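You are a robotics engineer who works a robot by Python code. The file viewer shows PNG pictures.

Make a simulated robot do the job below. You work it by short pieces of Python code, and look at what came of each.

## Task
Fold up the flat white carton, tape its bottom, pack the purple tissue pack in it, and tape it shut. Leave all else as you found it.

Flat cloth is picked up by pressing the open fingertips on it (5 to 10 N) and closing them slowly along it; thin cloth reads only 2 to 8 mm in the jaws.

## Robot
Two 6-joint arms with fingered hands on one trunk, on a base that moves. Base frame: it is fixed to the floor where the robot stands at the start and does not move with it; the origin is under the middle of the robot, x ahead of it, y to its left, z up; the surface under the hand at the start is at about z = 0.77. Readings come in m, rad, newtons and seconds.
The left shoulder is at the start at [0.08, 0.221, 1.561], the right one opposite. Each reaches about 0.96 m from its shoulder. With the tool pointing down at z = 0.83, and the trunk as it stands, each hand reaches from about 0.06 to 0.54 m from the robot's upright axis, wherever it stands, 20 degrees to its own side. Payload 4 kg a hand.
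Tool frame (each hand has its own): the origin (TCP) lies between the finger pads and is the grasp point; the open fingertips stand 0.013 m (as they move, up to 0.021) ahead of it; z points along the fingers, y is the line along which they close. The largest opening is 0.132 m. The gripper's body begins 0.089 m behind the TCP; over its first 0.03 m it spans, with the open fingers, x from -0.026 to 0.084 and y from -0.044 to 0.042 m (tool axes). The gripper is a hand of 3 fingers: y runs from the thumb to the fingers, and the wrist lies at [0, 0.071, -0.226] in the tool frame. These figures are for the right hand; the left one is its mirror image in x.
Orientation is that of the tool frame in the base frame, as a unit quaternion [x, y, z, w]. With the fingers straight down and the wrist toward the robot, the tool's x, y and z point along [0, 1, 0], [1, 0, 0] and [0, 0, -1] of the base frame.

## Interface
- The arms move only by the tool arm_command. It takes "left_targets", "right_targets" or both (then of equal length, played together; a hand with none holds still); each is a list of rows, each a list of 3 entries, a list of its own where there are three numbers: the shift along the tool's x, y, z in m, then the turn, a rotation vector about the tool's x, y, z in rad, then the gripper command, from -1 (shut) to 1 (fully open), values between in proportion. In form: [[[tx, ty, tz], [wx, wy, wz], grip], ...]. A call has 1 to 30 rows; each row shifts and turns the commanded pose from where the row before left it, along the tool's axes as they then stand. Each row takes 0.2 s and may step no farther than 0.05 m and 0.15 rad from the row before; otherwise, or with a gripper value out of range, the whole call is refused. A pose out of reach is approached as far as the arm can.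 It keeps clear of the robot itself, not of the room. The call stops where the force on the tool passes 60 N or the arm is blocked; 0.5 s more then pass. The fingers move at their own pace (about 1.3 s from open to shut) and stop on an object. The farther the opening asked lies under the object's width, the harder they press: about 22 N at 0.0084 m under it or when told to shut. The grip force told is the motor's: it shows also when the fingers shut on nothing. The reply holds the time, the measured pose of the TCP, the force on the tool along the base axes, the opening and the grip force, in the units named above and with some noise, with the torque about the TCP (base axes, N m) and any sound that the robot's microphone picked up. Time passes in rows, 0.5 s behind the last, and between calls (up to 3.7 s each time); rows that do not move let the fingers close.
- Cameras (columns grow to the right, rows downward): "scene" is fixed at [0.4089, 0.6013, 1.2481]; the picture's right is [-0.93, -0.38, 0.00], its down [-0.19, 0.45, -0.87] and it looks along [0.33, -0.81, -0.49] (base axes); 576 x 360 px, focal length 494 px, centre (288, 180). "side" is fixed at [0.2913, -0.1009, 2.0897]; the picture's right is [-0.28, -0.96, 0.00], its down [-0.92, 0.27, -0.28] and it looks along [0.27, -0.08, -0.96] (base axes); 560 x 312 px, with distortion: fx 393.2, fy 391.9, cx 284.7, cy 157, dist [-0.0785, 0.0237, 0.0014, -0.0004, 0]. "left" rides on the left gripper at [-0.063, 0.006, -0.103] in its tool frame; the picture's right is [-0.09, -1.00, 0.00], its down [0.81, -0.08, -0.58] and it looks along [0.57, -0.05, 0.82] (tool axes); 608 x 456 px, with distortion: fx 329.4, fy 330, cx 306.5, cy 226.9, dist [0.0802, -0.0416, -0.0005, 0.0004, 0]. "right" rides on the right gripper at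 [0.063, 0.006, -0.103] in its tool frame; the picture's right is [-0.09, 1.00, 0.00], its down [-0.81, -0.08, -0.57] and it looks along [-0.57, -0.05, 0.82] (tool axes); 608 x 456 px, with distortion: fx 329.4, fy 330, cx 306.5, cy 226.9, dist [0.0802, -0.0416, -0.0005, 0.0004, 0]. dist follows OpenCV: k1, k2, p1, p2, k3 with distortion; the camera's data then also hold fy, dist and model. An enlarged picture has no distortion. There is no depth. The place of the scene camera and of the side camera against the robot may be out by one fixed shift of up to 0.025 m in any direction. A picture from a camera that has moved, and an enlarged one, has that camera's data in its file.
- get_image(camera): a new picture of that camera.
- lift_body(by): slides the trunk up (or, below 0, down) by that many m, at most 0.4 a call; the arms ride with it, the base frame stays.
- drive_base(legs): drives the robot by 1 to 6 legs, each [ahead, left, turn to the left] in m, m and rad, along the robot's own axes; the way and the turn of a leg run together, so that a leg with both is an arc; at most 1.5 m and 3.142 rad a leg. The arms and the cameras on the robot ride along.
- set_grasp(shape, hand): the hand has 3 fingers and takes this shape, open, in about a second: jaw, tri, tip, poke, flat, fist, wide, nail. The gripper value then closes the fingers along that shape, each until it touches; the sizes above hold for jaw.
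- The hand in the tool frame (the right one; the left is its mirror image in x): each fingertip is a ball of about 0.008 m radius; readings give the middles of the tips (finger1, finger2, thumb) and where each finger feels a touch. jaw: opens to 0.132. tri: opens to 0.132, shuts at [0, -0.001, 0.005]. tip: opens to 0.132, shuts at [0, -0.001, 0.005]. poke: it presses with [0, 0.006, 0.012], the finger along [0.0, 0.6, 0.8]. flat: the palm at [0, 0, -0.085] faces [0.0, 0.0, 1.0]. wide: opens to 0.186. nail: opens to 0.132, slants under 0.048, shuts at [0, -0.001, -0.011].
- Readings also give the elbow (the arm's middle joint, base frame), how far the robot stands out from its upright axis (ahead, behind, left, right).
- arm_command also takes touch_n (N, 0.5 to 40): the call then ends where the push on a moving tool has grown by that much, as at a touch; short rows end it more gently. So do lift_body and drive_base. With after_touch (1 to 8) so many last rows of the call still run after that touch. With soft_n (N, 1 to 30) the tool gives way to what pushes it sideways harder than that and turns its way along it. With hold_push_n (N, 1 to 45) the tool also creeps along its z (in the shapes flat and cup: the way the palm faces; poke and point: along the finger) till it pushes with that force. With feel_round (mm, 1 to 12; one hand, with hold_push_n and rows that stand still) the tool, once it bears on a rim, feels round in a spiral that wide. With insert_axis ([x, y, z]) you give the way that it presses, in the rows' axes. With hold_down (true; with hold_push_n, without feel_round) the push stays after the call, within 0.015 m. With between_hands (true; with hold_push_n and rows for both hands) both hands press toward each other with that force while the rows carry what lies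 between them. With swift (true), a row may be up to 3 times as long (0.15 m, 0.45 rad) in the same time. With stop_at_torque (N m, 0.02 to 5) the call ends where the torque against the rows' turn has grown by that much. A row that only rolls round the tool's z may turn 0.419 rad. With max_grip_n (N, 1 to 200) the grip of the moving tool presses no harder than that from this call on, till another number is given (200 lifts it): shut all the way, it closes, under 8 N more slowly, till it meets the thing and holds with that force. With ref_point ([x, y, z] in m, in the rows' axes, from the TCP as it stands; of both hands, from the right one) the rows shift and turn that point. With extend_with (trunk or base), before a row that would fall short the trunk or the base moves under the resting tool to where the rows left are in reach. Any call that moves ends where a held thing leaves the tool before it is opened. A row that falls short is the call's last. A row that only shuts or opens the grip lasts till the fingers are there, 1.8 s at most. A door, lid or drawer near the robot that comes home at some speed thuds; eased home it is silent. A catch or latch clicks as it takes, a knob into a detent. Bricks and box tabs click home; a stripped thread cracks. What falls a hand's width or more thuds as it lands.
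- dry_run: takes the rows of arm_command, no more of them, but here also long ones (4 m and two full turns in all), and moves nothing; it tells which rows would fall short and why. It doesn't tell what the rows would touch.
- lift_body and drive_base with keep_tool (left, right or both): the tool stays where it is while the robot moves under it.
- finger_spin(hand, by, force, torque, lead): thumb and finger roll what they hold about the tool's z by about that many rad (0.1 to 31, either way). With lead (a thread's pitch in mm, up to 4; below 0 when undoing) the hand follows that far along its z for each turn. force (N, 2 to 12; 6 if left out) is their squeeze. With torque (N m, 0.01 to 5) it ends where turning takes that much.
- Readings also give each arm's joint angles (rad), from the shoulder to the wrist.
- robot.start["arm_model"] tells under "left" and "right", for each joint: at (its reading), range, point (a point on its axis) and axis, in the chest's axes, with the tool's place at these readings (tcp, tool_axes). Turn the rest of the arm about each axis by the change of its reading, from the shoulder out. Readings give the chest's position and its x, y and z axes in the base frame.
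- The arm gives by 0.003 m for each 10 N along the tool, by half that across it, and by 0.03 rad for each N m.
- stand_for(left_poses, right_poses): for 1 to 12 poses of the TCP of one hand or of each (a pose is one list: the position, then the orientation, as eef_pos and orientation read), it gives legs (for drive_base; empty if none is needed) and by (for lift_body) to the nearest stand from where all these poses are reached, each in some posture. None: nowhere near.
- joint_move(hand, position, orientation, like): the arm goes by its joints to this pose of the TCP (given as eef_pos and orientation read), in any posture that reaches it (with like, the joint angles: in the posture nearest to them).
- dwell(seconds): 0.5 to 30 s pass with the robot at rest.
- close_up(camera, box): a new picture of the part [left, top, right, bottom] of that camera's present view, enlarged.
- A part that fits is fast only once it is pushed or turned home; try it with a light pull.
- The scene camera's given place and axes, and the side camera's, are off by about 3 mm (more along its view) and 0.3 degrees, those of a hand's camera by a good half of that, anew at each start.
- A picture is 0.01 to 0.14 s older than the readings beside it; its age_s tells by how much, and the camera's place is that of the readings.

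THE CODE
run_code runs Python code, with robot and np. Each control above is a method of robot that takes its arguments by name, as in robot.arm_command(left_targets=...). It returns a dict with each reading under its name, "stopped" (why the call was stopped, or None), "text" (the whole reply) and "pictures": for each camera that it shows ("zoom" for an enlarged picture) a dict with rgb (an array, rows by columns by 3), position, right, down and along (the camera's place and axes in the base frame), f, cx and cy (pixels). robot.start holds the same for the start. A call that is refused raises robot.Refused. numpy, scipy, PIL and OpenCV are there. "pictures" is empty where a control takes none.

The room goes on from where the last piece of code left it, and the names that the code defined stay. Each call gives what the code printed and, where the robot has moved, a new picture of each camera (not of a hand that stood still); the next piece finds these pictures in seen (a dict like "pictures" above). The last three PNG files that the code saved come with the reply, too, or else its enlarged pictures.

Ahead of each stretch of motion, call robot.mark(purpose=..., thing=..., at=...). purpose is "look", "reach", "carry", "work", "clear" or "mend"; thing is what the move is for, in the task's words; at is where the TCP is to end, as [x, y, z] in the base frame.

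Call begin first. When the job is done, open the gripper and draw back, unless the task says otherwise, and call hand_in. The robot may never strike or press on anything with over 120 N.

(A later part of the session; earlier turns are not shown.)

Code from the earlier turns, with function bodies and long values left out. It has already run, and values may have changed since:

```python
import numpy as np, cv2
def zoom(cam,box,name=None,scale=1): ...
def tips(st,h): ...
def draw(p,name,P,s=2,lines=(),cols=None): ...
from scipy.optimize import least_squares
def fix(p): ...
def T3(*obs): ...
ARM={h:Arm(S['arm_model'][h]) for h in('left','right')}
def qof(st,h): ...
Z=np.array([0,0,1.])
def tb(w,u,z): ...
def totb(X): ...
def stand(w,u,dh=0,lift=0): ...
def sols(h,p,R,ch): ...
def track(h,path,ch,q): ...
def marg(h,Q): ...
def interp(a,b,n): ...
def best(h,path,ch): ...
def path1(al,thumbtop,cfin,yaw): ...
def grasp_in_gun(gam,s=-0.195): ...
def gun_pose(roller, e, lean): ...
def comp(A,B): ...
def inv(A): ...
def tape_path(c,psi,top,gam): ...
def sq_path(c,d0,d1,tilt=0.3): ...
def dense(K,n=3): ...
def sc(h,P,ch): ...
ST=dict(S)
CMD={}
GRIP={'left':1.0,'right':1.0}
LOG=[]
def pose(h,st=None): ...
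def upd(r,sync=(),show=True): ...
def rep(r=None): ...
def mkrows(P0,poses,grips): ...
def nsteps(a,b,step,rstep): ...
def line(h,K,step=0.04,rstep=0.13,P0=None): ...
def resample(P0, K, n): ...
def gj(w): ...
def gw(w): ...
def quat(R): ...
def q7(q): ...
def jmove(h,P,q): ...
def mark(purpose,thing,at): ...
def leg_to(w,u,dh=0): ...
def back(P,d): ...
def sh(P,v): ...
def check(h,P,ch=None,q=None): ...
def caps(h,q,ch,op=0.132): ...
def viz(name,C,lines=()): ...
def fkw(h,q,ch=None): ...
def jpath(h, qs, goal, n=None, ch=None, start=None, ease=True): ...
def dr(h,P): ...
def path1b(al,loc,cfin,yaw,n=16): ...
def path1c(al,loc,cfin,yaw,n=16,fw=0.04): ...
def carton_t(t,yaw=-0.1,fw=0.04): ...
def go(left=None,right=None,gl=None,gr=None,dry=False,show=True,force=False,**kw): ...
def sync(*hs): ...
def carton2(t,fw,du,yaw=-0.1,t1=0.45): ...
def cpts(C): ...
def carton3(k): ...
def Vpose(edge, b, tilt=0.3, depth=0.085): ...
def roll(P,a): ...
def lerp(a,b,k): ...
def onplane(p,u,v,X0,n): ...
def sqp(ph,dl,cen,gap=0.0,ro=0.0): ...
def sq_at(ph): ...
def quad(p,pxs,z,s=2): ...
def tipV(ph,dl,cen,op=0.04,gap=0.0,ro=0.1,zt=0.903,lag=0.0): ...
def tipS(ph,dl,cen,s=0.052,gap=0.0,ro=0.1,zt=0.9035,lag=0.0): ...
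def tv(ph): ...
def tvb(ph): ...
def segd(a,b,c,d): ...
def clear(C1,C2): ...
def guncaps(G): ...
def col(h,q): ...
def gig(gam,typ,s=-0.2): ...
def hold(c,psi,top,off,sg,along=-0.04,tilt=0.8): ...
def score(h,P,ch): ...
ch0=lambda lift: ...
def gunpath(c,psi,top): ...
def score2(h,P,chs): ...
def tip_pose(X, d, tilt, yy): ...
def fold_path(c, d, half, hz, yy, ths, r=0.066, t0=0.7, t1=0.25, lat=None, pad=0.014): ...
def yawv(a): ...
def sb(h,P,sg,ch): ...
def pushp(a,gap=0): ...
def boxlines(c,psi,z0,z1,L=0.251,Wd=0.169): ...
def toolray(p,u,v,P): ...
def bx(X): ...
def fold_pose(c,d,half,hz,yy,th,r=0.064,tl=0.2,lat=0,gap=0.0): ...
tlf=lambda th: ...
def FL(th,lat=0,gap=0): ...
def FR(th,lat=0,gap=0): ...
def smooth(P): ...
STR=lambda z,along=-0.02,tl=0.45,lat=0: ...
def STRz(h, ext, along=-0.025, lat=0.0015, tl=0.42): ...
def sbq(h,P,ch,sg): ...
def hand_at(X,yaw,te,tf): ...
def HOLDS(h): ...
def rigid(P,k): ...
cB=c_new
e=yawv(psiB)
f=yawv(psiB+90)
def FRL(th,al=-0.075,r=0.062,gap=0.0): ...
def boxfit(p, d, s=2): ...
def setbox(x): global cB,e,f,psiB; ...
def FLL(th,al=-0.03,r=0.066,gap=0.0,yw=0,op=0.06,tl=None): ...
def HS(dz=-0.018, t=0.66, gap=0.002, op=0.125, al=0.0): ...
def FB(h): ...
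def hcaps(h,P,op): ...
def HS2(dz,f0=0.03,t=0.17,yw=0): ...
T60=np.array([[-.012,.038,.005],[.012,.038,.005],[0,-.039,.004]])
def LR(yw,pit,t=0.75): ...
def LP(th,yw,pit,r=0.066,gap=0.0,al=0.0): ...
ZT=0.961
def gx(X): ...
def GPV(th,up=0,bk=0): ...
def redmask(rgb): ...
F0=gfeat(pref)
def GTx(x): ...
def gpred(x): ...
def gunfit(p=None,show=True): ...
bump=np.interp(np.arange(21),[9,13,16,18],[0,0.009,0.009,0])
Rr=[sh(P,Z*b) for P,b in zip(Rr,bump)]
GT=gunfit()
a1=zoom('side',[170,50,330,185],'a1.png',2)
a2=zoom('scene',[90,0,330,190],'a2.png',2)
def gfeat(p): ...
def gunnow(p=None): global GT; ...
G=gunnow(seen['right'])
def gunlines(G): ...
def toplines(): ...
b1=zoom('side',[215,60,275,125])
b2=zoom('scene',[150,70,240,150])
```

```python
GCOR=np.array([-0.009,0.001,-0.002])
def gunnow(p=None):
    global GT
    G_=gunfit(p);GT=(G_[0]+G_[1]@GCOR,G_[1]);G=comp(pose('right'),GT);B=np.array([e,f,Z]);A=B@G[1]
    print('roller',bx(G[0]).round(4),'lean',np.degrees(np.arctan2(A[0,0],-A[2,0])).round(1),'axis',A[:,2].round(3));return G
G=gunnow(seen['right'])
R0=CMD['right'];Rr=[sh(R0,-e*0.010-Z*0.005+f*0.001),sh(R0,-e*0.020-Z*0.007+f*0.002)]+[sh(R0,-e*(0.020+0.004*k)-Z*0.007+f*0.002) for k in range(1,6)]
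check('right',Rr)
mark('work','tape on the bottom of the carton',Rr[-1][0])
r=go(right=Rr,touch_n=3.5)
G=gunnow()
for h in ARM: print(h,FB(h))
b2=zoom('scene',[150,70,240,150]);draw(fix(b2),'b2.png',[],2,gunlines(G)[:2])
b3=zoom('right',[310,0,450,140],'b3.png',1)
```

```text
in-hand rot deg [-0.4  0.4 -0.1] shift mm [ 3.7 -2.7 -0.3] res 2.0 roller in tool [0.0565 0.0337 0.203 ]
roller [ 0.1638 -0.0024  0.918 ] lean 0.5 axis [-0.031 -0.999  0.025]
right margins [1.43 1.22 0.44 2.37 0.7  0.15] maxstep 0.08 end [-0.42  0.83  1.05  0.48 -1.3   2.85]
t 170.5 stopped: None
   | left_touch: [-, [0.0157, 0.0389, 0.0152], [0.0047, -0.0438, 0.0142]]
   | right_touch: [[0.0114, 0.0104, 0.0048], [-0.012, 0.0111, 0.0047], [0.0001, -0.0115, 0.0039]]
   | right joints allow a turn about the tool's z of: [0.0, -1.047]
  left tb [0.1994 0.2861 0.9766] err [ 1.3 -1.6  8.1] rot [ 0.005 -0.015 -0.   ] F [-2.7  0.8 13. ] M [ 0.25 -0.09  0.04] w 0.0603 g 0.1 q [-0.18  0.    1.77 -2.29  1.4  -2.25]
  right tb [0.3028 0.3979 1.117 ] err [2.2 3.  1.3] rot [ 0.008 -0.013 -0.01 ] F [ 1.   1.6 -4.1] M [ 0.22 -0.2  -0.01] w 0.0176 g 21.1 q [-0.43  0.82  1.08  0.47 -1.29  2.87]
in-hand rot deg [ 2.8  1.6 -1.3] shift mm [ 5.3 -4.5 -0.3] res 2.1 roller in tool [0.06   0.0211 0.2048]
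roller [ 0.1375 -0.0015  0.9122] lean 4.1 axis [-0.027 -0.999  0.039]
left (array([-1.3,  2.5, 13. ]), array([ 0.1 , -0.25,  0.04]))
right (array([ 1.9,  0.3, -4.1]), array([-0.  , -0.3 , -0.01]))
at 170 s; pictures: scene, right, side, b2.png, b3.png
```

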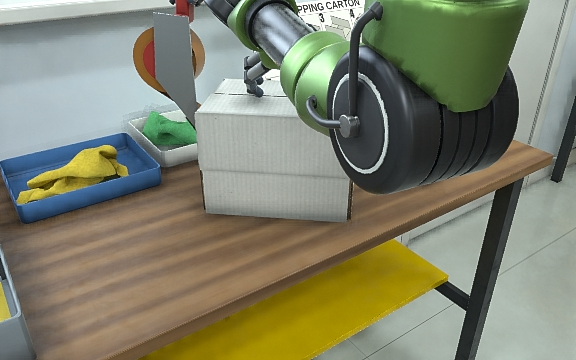

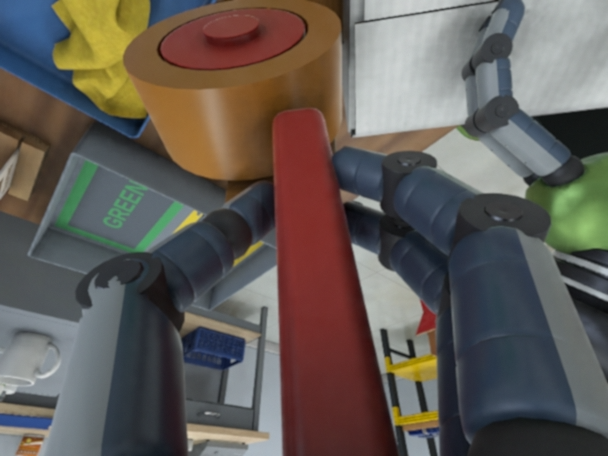

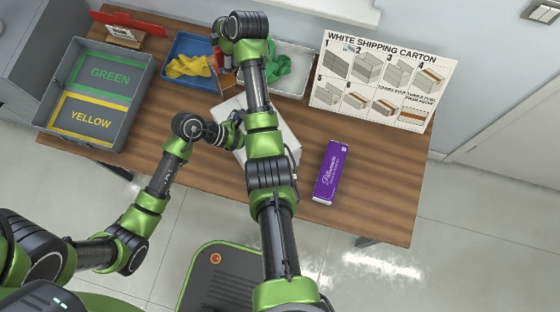

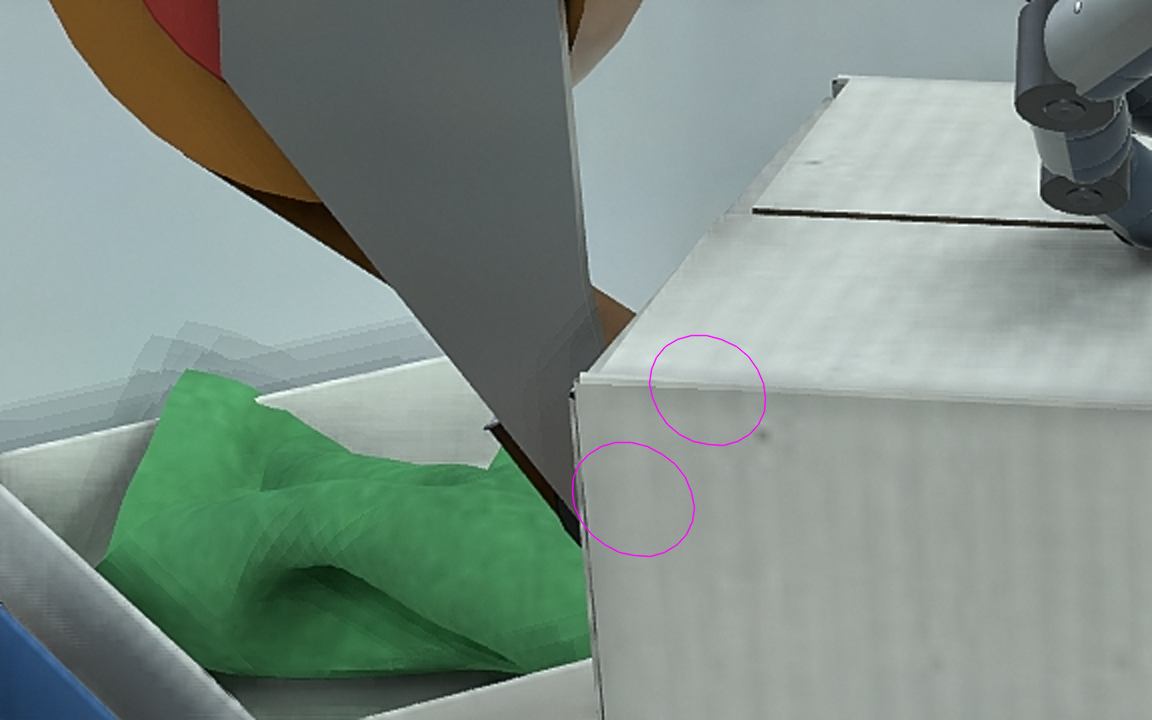

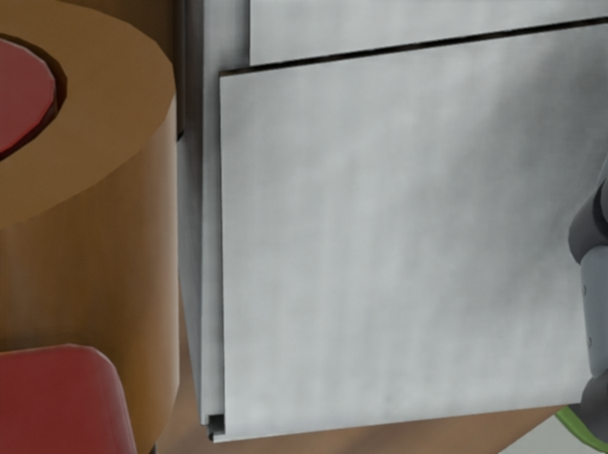

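```python
R0=CMD['right'];Rr=[sh(R0,-e*0.005),sh(R0,-e*0.010),sh(R0,-e*0.013),sh(R0,-e*0.013+Z*0.005),sh(R0,-e*0.013+Z*0.010),sh(R0,-e*0.013+Z*0.015)]
check('right',Rr)
mark('work','tape on the bottom of the carton',Rr[-1][0])
r=go(right=Rr,touch_n=9)
G=gunnow()
for h in ARM: print(h,FB(h))
b2=zoom('scene',[150,70,240,150]);draw(fix(b2),'b2.png',[],2,gunlines(G)[:2])
b3=zoom('right',[310,0,450,140],'b3.png',1)
```

```text
right margins [1.45 1.35 0.68 2.38 0.64 0.12] maxstep 0.03 end [-0.41  0.8   1.14  0.48 -1.37  2.88]
t 172.3 stopped: None
   | left_touch: [-, [0.0164, 0.0383, 0.0137], [0.0054, -0.0424, 0.0124]]
   | right_touch: [[0.011, 0.0101, 0.0044], [-0.013, 0.0114, 0.0045], [-0.0004, -0.0119, 0.0038]]
   | right joints allow a turn about the tool's z of: [0.0, -1.222]
  left tb [0.1995 0.2857 0.9762] err [ 1.5 -2.   7.7] rot [ 0.005 -0.015 -0.   ] F [-2.1 -1.6 12.3] M [ 0.22 -0.09  0.1 ] w 0.0607 g 0.1 q [-0.18  0.    1.77 -2.29  1.4  -2.25]
  right tb [0.2951 0.388  1.1305] err [ 3.2  2.8 -0.2] rot [ 0.015 -0.02  -0.011] F [ 3.6  3.  -3.8] M [ 0.38 -0.42 -0.06] w 0.0175 g 22.2 q [-0.42  0.78  1.19  0.47 -1.35  2.89]
in-hand rot deg [ 7.2 -0.3 -0.4] shift mm [ 6.9 -4.3 -0.4] res 1.3 roller in tool [0.0534 0.0064 0.2096]
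roller [0.1415 0.0045 0.9232] lean 8.6 axis [-0.062 -0.998  0.002]
left (array([-2.6,  0.5, 12.3]), array([ 0.08, -0.22,  0.1 ]))
right (array([ 4.6, -0.7, -3.8]), array([-0.06, -0.57, -0.06]))
at 172 s; pictures: scene, right, side, b2.png, b3.png
```

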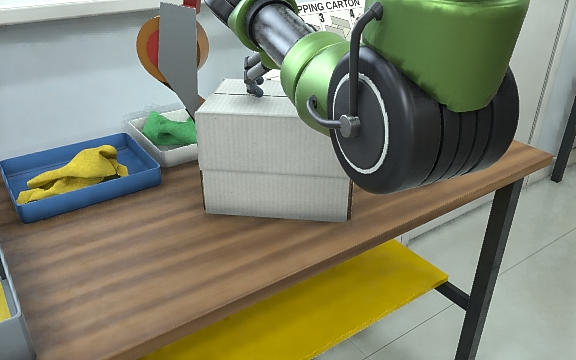

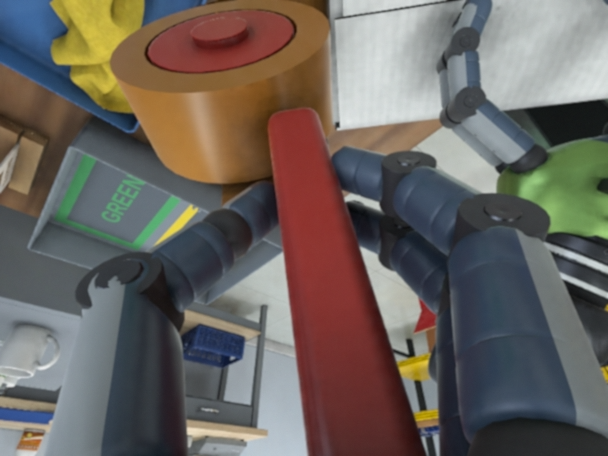

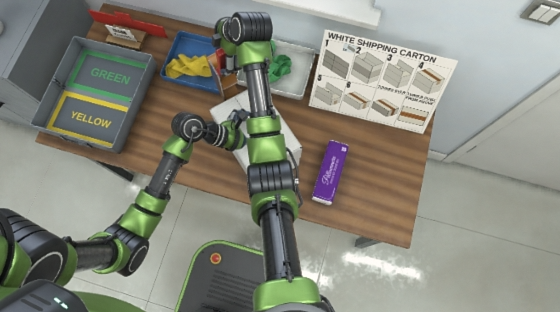

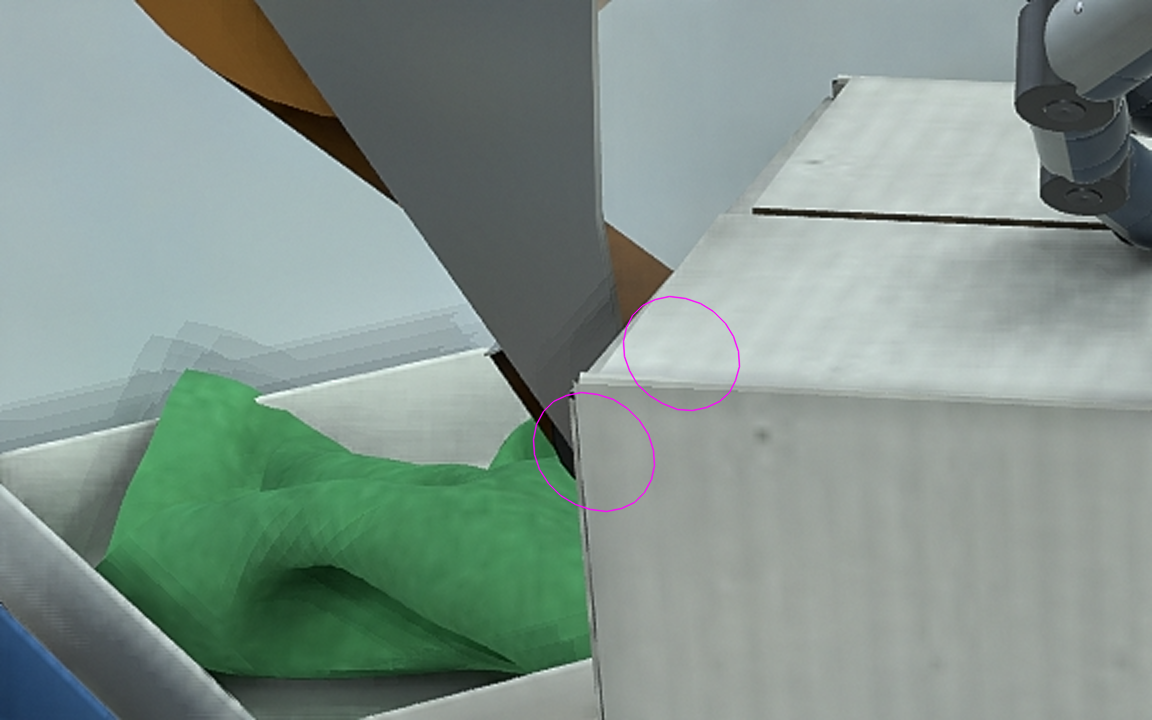

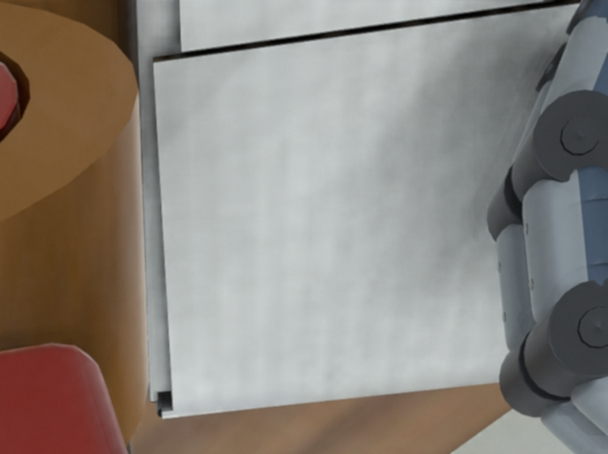

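```python
print(LOG[-1])
b2=zoom('scene',[170,95,215,135],'b2.png',2)
b1=zoom('side',[225,75,265,115],'b1.png',2)
s1=zoom('side',[305,25,460,135],'s1.png',2)
```

```text
clock: 172.3
left_eef_pos: [0.7175, -0.117, 0.9762]
left_orientation: [0.501, 0.779, -0.162, 0.341]
left_contact_force: [-2.6, -0.2, 12.3]
left_moment: [0.14, -0.19, 0.1]
left_gripper_width: 0.0607
left_finger_force: 0.1
left_shape: wide
left_fingertips: [[-0.0116, 0.038, 0.0048], [0.0116, 0.0382, 0.0054], [0.0001, -0.04, 0.0028]]
left_touch: [-, [0.0164, 0.0383, 0.0137], [0.0054, -0.0424, 0.0124]]
left_joint angles: [-0.175, 0.0, 0.0, 1.768, -2.29, 1.405, -2.246]
left_elbow: [0.4419, 0.2828, 1.1134]
right_eef_pos: [0.8531, -0.0818, 1.1305]
right_orientation: [0.781, -0.609, -0.1, -0.095]
right_contact_force: [4.6, 0.6, -3.8]
right_moment: [0.1, -0.56, -0.06]
right_gripper_width: 0.0175
right_finger_force: 22.2
right_shape: wide
right_fingertips: [[0.012, 0.0162, 0.0051], [-0.012, 0.0162, 0.0052], [-0.0001, -0.0168, 0.0043]]
right_touch: [[0.011, 0.0101, 0.0044], [-0.013, 0.0114, 0.0045], [-0.0004, -0.0119, 0.0038]]
right_joint angles: [-0.417, 0.78, 0.0, 1.187, 0.473, -1.354, 2.89]
right_elbow: [0.463, -0.1112, 1.2497]
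right joints allow a turn about the tool's z of: [0.0, -1.222]
trunk travel left (down, up): [-0.744, 0.096]
robot x, y, heading: [0.2294, 0.1657, -0.566]
stands out: [0.746, 0.29, 0.305, 0.314]
chest position: [0.2315, 0.1639, 1.4893]
chest axes: [[0.8424, -0.5388, -0.0022], [0.5388, 0.8424, -0.0008], [0.0023, -0.0006, 1.0]]
at 172 s; pictures: b2.png, b1.png, s1.png
```

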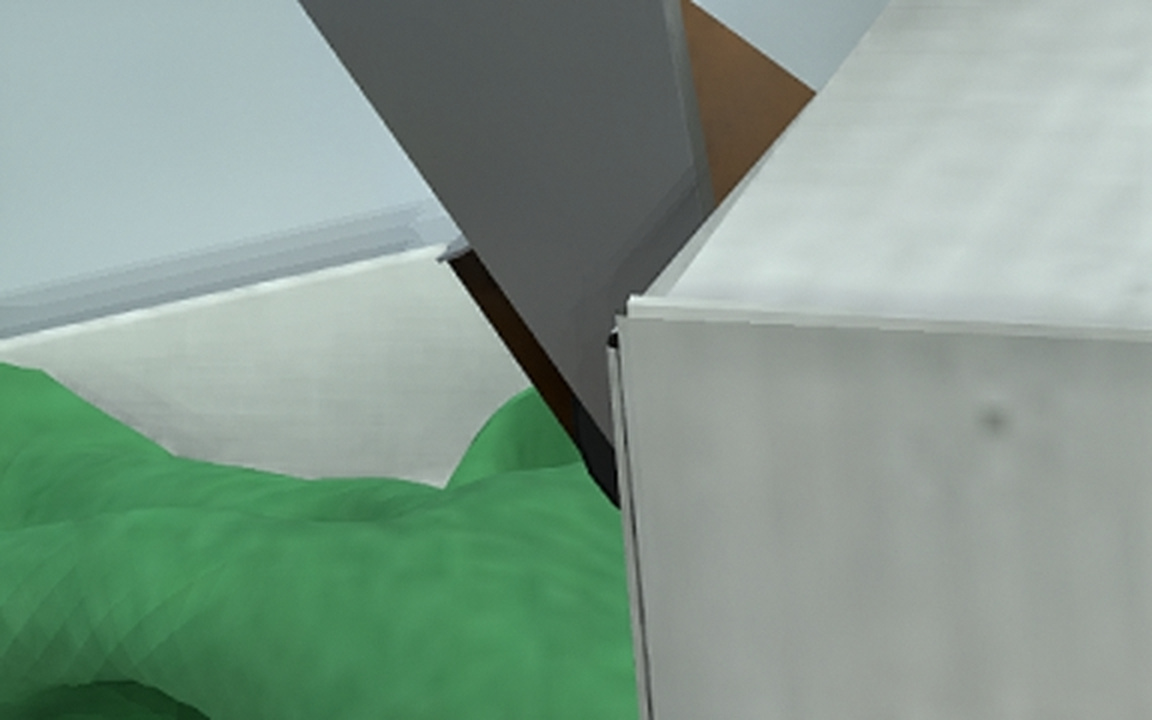

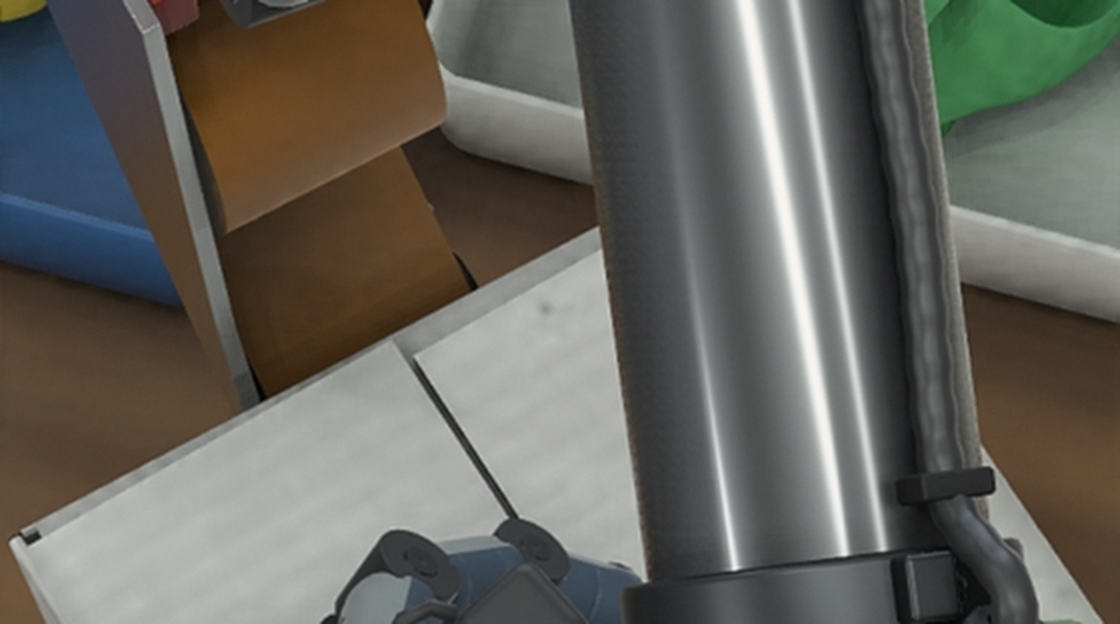

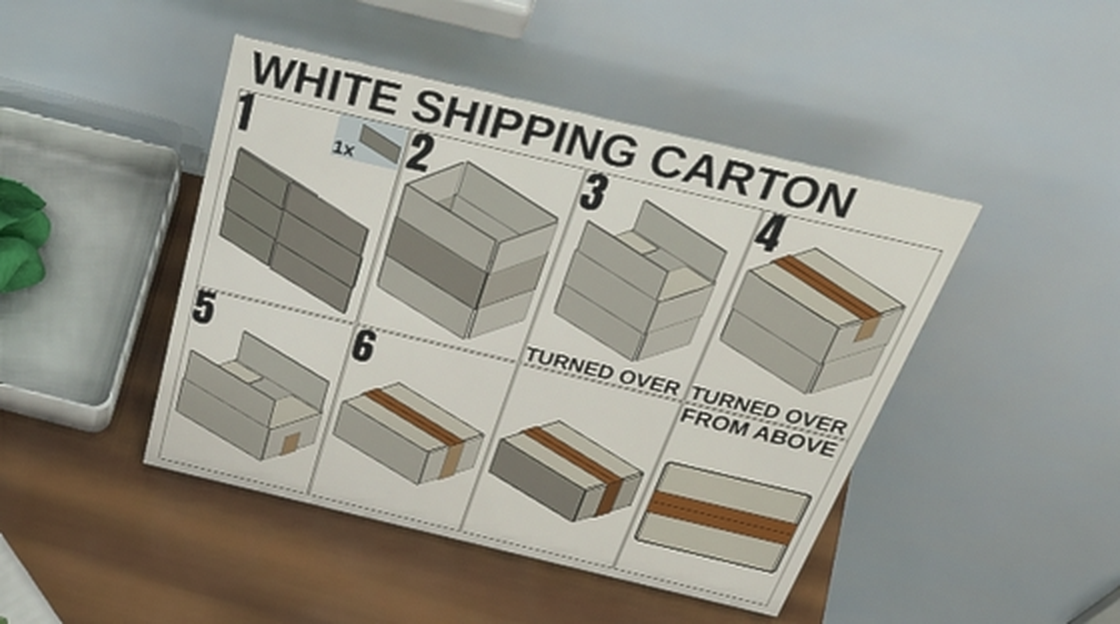

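```python
R0=CMD['right']
Rr=[(R0[0]-Z*dz_,rv(f*np.radians(a_))@R0[1]) for dz_,a_ in((0.007,0.5),(0.013,1.2),(0.015,2.2),(0.015,3.2),(0.015,4.0))]
check('right',Rr)
mark('work','tape on the bottom of the carton',Rr[-1][0])
r=go(right=Rr+[Rr[-1]]*2,touch_n=5)
G=gunnow()
for h in ARM: print(h,FB(h))
b2=zoom('scene',[170,95,215,135],'b2.png',2)
```

```text
right margins [1.45 1.32 0.64 2.39 0.64 0.13] maxstep 0.02 end [-0.42  0.84  1.04  0.45 -1.37  2.88]
t 174.2 stopped: None
   | left_mean force: [-3.05, 0.31, 13.32]
   | left_touch: [-, [0.0161, 0.0385, 0.015], [0.0049, -0.0428, 0.014]]
   | right_mean force: [5.32, 2.06, -3.95]
   | right_touch: [[0.011, 0.0087, 0.0047], [-0.0127, 0.0105, 0.0042], [0.0005, -0.0135, 0.0054]]
   | right joints allow a turn about the tool's z of: [0.0, -1.047]
   | heard: rip
  left tb [0.199  0.2858 0.9766] err [ 1.  -1.8  8.1] rot [ 0.003 -0.015 -0.004] F [-3.1 -1.4 11.8] M [ 0.22 -0.07  0.07] w 0.0599 g 0.0 q [-0.18  0.    1.77 -2.29  1.4  -2.25]
  right tb [0.2962 0.3893 1.1182] err [4.3 4.1 2.5] rot [ 0.021 -0.031 -0.017] F [ 3.   4.5 -4. ] M [ 0.8  -0.59 -0.05] w 0.0173 g 22.5 q [-0.43  0.82  1.09  0.44 -1.35  2.89]
in-hand rot deg [ 9.3 -1.7 -0.7] shift mm [ 6.8 -3.4 -2. ] res 2.1 roller in tool [ 0.0493 -0.0034  0.211 ]
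roller [0.1407 0.0075 0.9108] lean 7.6 axis [-0.072 -0.997 -0.016]
left (array([-3.1,  1.4, 11.8]), array([ 0.09, -0.21,  0.07]))
right (array([ 5.4,  0.7, -4. ]), array([ 0.09, -0.99, -0.05]))
at 174 s; pictures: scene, right, side, b2.png
```

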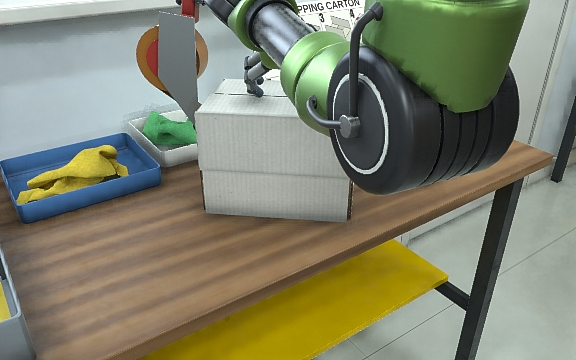

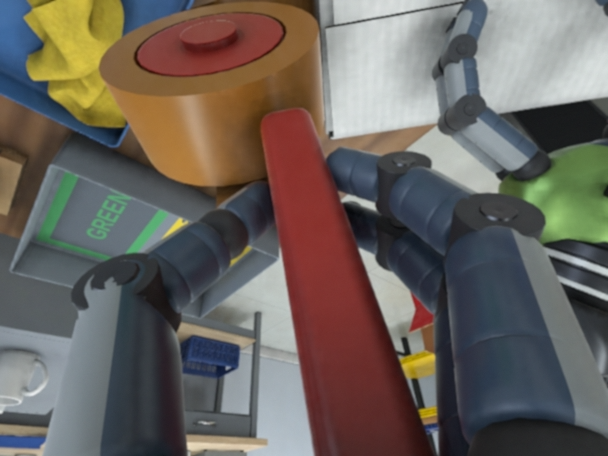

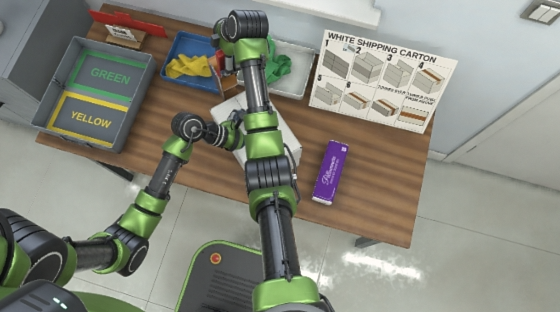

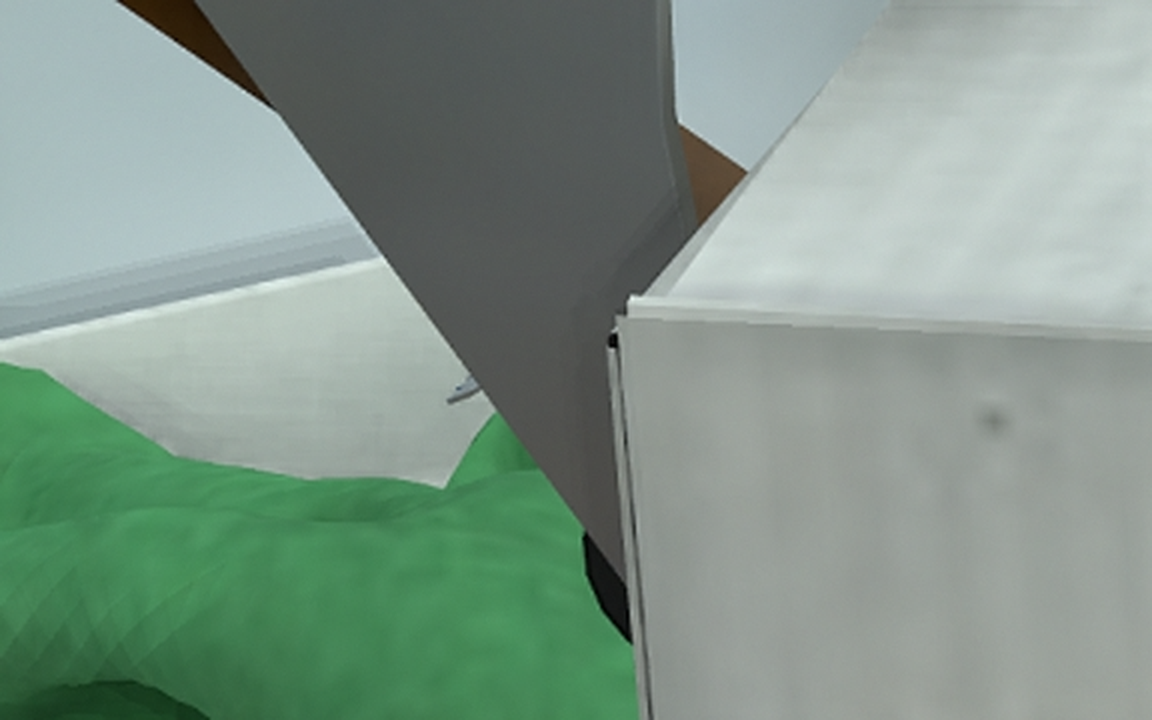

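```python
R0=CMD['right']
Rr=[sh(R0,Z*d-e*k) for d,k in((0.006,0),(0.013,0),(0.020,0),(0.027,0),(0.034,0),(0.041,0.001),(0.047,0.003),(0.052,0.006),(0.056,0.010))]
check('right',Rr)
mark('work','tape on the bottom of the carton',Rr[-1][0])
r=go(right=Rr,touch_n=14)
G=gunnow()
for h in ARM: print(h,FB(h))
b2=zoom('scene',[150,60,240,140]);draw(fix(b2),'b2.png',[],2,gunlines(G)[:2])
b1=zoom('side',[215,65,275,125],'b1.png',2)
```

```text
right margins [1.45 1.29 0.65 2.41 0.5  0.07] maxstep 0.03 end [-0.41  0.86  1.17  0.44 -1.5   2.94]
t 177.1 stopped: None
   | left_touch: [-, [0.0161, 0.0382, 0.0149], [0.0052, -0.0433, 0.0137]]
   | right_touch: [[0.0112, 0.0073, 0.0032], [-0.0121, 0.0087, 0.0034], [-0.0003, -0.0145, 0.004]]
   | right joints allow a turn about the tool's z of: [0.0, -1.396]
   | heard: rip, rip
  left tb [0.1989 0.2857 0.9766] err [ 0.9 -2.   8.1] rot [ 0.003 -0.015 -0.004] F [-2.8 -1.2 13.3] M [ 0.21 -0.13  0.1 ] w 0.0598 g 0.0 q [-0.18  0.    1.77 -2.29  1.4  -2.25]
  right tb [0.2889 0.3818 1.1743] err [3.6 4.  2.6] rot [ 0.025 -0.038 -0.015] F [ 4.1  4.4 -1. ] M [ 0.84 -0.74 -0.03] w 0.0179 g 22.2 q [-0.42  0.84  1.23  0.44 -1.48  2.95]
in-hand rot deg [ 9.5 -1.3 -3. ] shift mm [ 6.8 -2.8 -2.5] res 2.0 roller in tool [ 0.052  -0.0065  0.2103]
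roller [0.1345 0.0045 0.9667] lean 8.7 axis [-0.033 -0.999 -0.004]
left (array([-2.7,  1.3, 13.3]), array([ 0.05, -0.24,  0.1 ]))
right (array([ 6. , -0.1, -1. ]), array([ 0.01, -1.11, -0.03]))
at 177 s; pictures: scene, right, side, b2.png, b1.png
```

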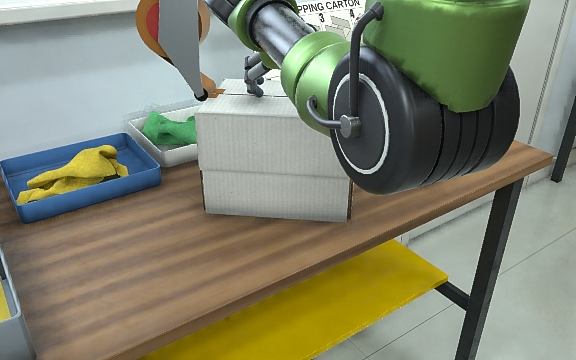

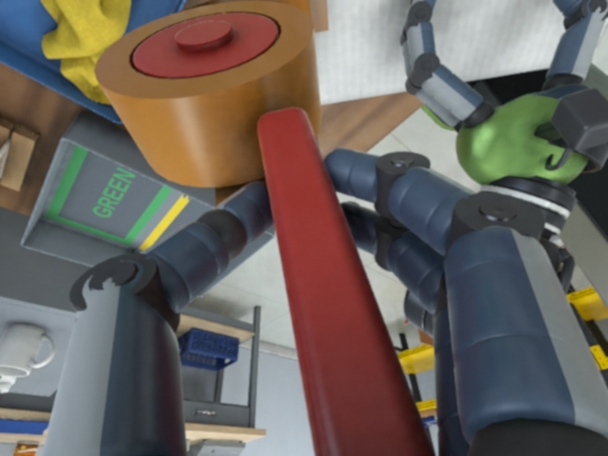

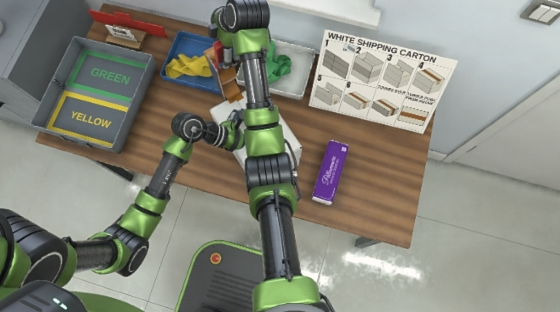

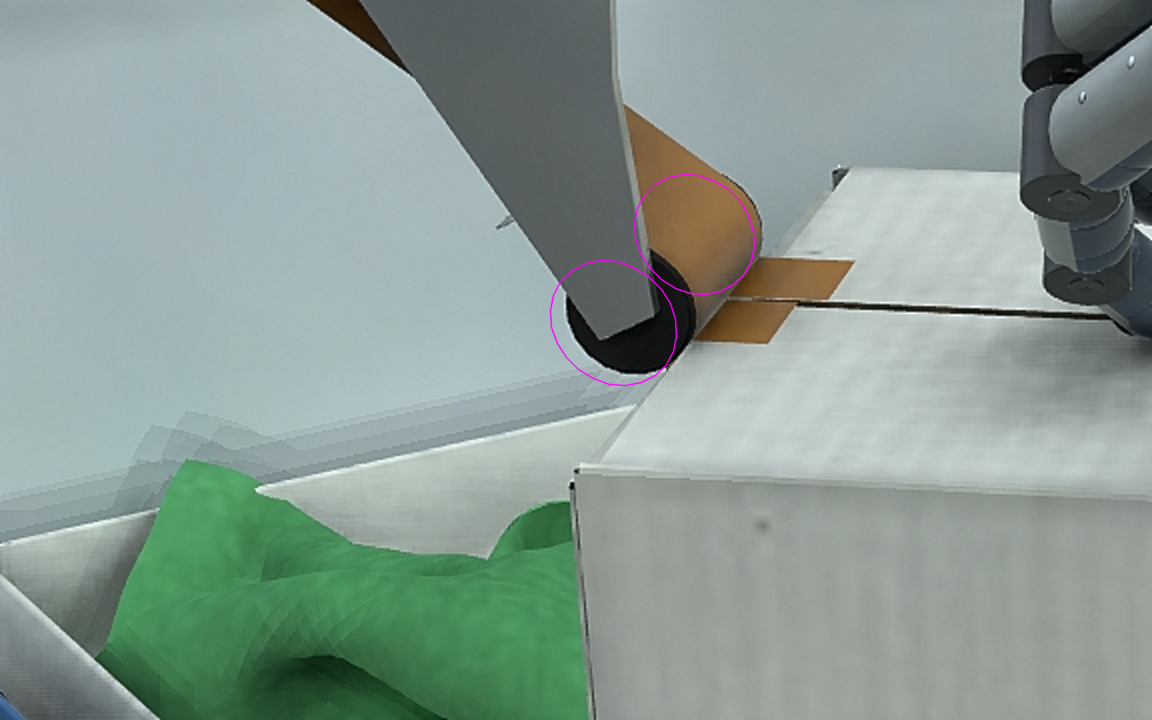

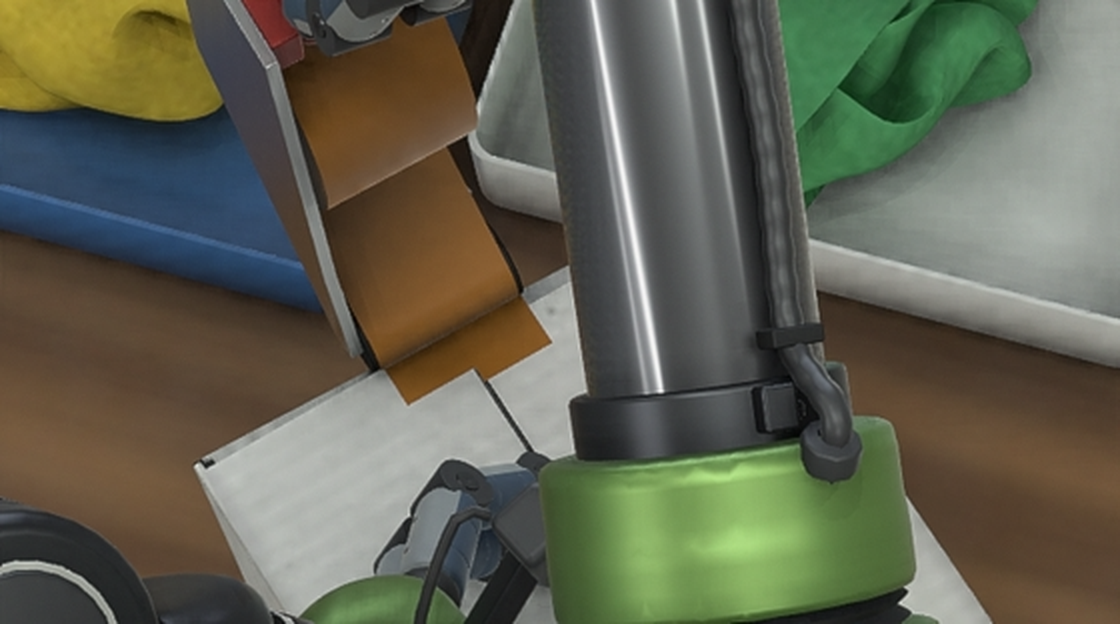

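```python
R0=CMD['right']
Rr=[(R0[0]+Z*d-e*k,rv(-f*np.radians(a_))@R0[1]) for d,k,a_ in((0.002,0.005,0.5),(0.003,0.011,1.0),(0.003,0.018,1.6),(0.0025,0.026,2.2),(0.002,0.034,2.8))]
check('right',Rr)
mark('work','tape on the bottom of the carton',Rr[-1][0])
r=go(right=Rr,touch_n=16)
G=gunnow()
for h in ARM: print(h,FB(h))
b2=zoom('scene',[150,50,270,140]);draw(fix(b2),'b2.png',[],2,gunlines(G)[:2])
b1=zoom('side',[215,65,275,125],'b1.png',2)
```

```text
right margins [1.46 1.32 0.8  2.38 0.44 0.06] maxstep 0.05 end [-0.38  0.75  1.38  0.48 -1.56  2.95]
t 179.1 stopped: None
   | left_touch: [-, [0.0163, 0.0392, 0.0142], -]
   | right_touch: [[0.0105, 0.0088, 0.0042], [-0.0122, 0.0084, 0.004], [0.0001, -0.0138, 0.0039]]
   | right joints allow a turn about the tool's z of: [0.0, -1.396]
   | heard: rip
  left tb [0.1983 0.2838 0.9766] err [ 0.3 -3.8  8.1] rot [ 0.01  -0.017 -0.003] F [-2.6 -0.2 12.5] M [ 0.43 -0.21  0.08] w 0.0601 g 0.1 q [-0.18  0.    1.77 -2.29  1.4  -2.25]
  right tb [0.2647 0.3538 1.1761] err [2.1 1.4 2.4] rot [-0.006 -0.012 -0.015] F [-0.1  1.   3. ] M [-0.07 -0.01 -0.01] w 0.018 g 21.9 q [-0.4   0.74  1.41  0.45 -1.56  2.96]
in-hand rot deg [-1.8  1.2 -2. ] shift mm [ 3.  -1.9 -2.5] res 1.8 roller in tool [0.0609 0.0343 0.2006]
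roller [ 0.0599 -0.0054  0.9759] lean -2.0 axis [ 0.006 -0.999  0.039]
left (array([-1.9,  1.8, 12.5]), array([ 0.13, -0.46,  0.08]))
right (array([0.7, 0.7, 3. ]), array([-0.05,  0.05, -0.01]))
at 179 s; pictures: scene, right, side, b2.png, b1.png
```

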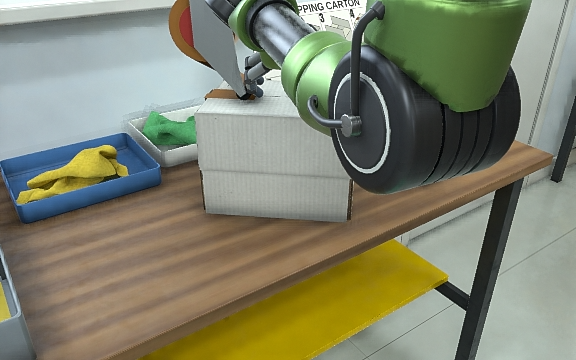

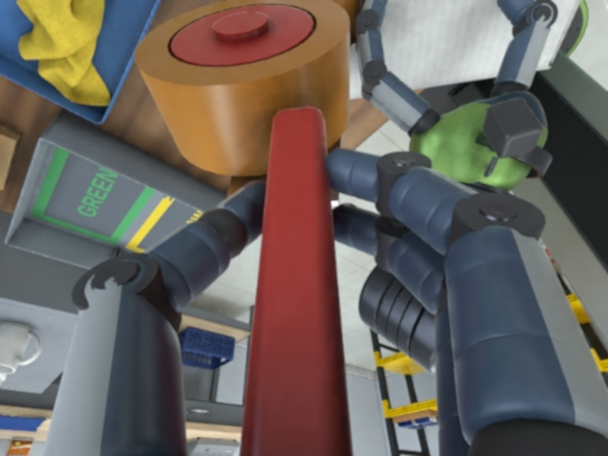

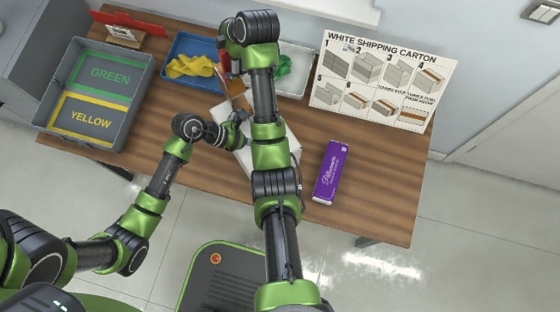

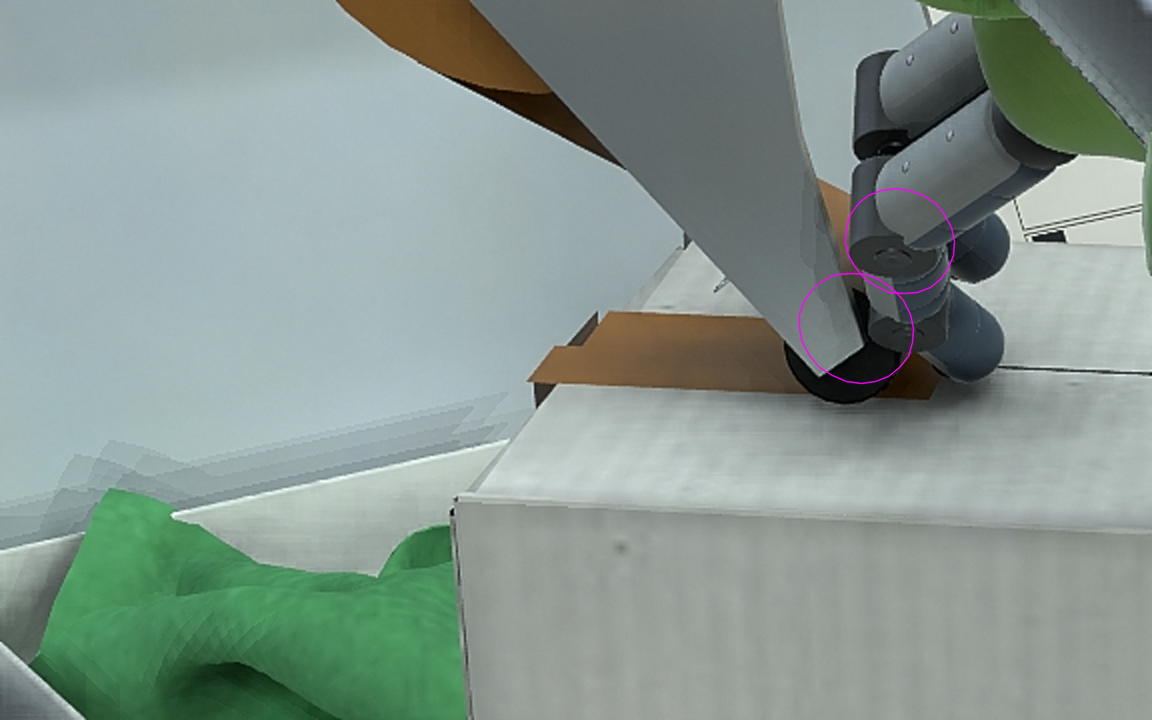

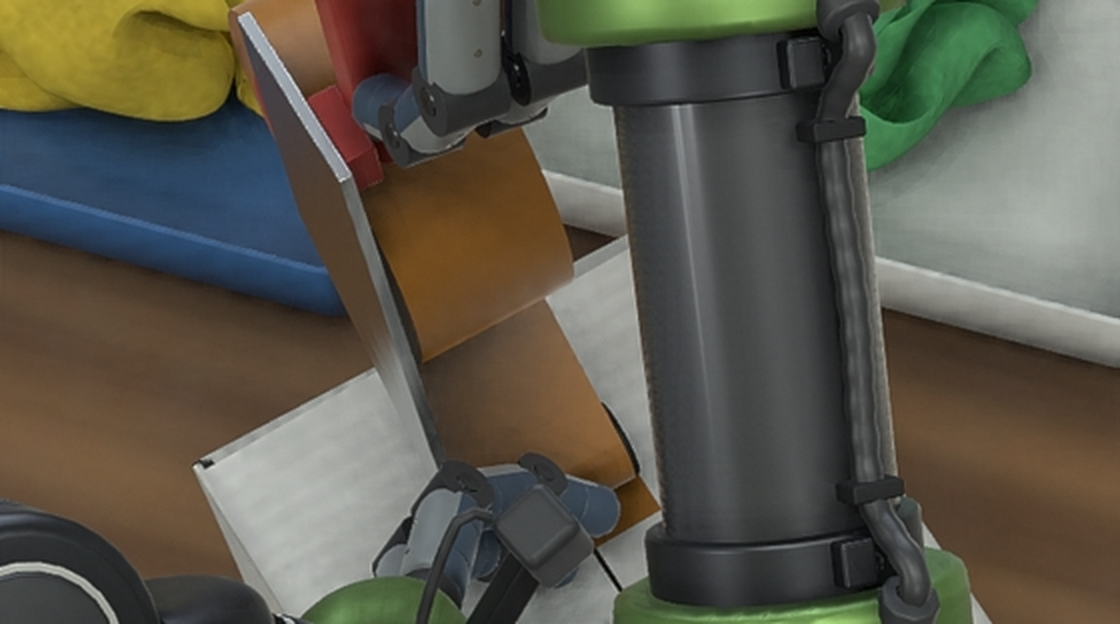

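```python
def STRIP(al,f2,zt,op=0.11,t=0.75):
    T0=np.array([[-.012,op/2+.008,.005],[.012,op/2+.008,.005],[0,-op/2-.009,.004]])
    r=least_squares(lambda x:[((T0[1]-T0[2])@LR(x[0],x[1],t).T)@f,((T0[1]-T0[2])@LR(x[0],x[1],t).T)@Z],[0,0]);R=LR(*r.x,t)
    m=R@(T0[1]+T0[2])/2;return np.r_[cB[:2],zt]+e*al+f*f2-m,R
L0=CMD['left'];print([bx(L0[0]+L0[1]@t_).round(4) for t_ in T60])
Ps=STRIP(-0.035,0.068,0.9605)
mid=interp(L0,Ps,2)[0]
L=[sh(L0,Z*0.009-e*0.002+f*0.001),sh(L0,Z*0.017-e*0.009+f*0.009),sh(mid,Z*0.02),sh(Ps,Z*0.018-f*0.008),sh(Ps,Z*0.010),sh(Ps,Z*0.004),Ps]
check('left',L)
mark('work','carton',Ps[0])
g0=GRIP['left']
r=go(left=L,gl=[g0,g0,gw(0.11)])
for h in ARM: print(h,FB(h),[bx(t_).round(4) for t_ in tips(ST,h)])
G=gunnow()
b2=zoom('scene',[150,40,330,150]);draw(fix(b2),'b2.png',[],2,gunlines(G)[:2]+toplines())
b1=zoom('side',[200,65,320,195],'b1.png',2)
```

```text
[array([ 0.0417, -0.0025,  0.9761]), array([0.0398, 0.0149, 0.9596]), array([-0.0349, -0.0073,  0.9626])]
left margins [1.69 1.06 0.69 0.57 0.31 0.56] maxstep 0.14 end [-0.08 -0.09  1.84 -2.21  1.68 -2.44]
t 180.8 stopped: None
   | left_touch: [-, [0.0154, 0.0682, 0.0127], [0.0051, -0.0707, 0.0117]]
   | right_touch: [[0.0115, 0.0076, 0.0042], [-0.012, 0.0077, 0.0042], [0.0005, -0.0134, 0.0043]]
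   | left joints allow a turn about the tool's z of: [0.698, -1.92]
  left tb [0.1248 0.3011 0.9752] err [-0.3 -1.1  7.3] rot [-0.015 -0.002 -0.007] F [ 0.7  2.  13. ] M [-0.41  0.37 -0.03] w 0.1093 g 0.0 q [-0.08 -0.1   1.87 -2.2   1.69 -2.43]
  right tb [0.2626 0.3555 1.1742] err [-0.   3.1  0.5] rot [-0.009 -0.005 -0.013] F [0.8 0.2 0.6] M [-0.19  0.11 -0.01] w 0.0184 g 21.6 q [-0.4   0.74  1.4   0.45 -1.57  2.96]
left (array([ 1.9,  0.8, 13. ]), array([ 0.  ,  0.55, -0.03])) [array([0.0255, 0.0491, 0.9834]), array([0.0279, 0.0673, 0.9666]), array([-0.0998,  0.0672,  0.9695])]
right (array([ 0.7, -0.5,  0.6]), array([-0.04,  0.21, -0.01])) [array([ 0.0819, -0.0105,  1.1675]), array([0.0823, 0.0129, 1.1735]), array([ 0.115 , -0.0007,  1.1692])]
in-hand rot deg [-4.   1.1 -1.2] shift mm [ 2.9 -2.  -2.4] res 2.3 roller in tool [0.06   0.0427 0.1992]
roller [ 0.0505 -0.0016  0.9761] lean -4.7 axis [ 0.005 -0.999  0.033]
at 181 s; pictures: scene, left, side, b2.png, b1.png
```

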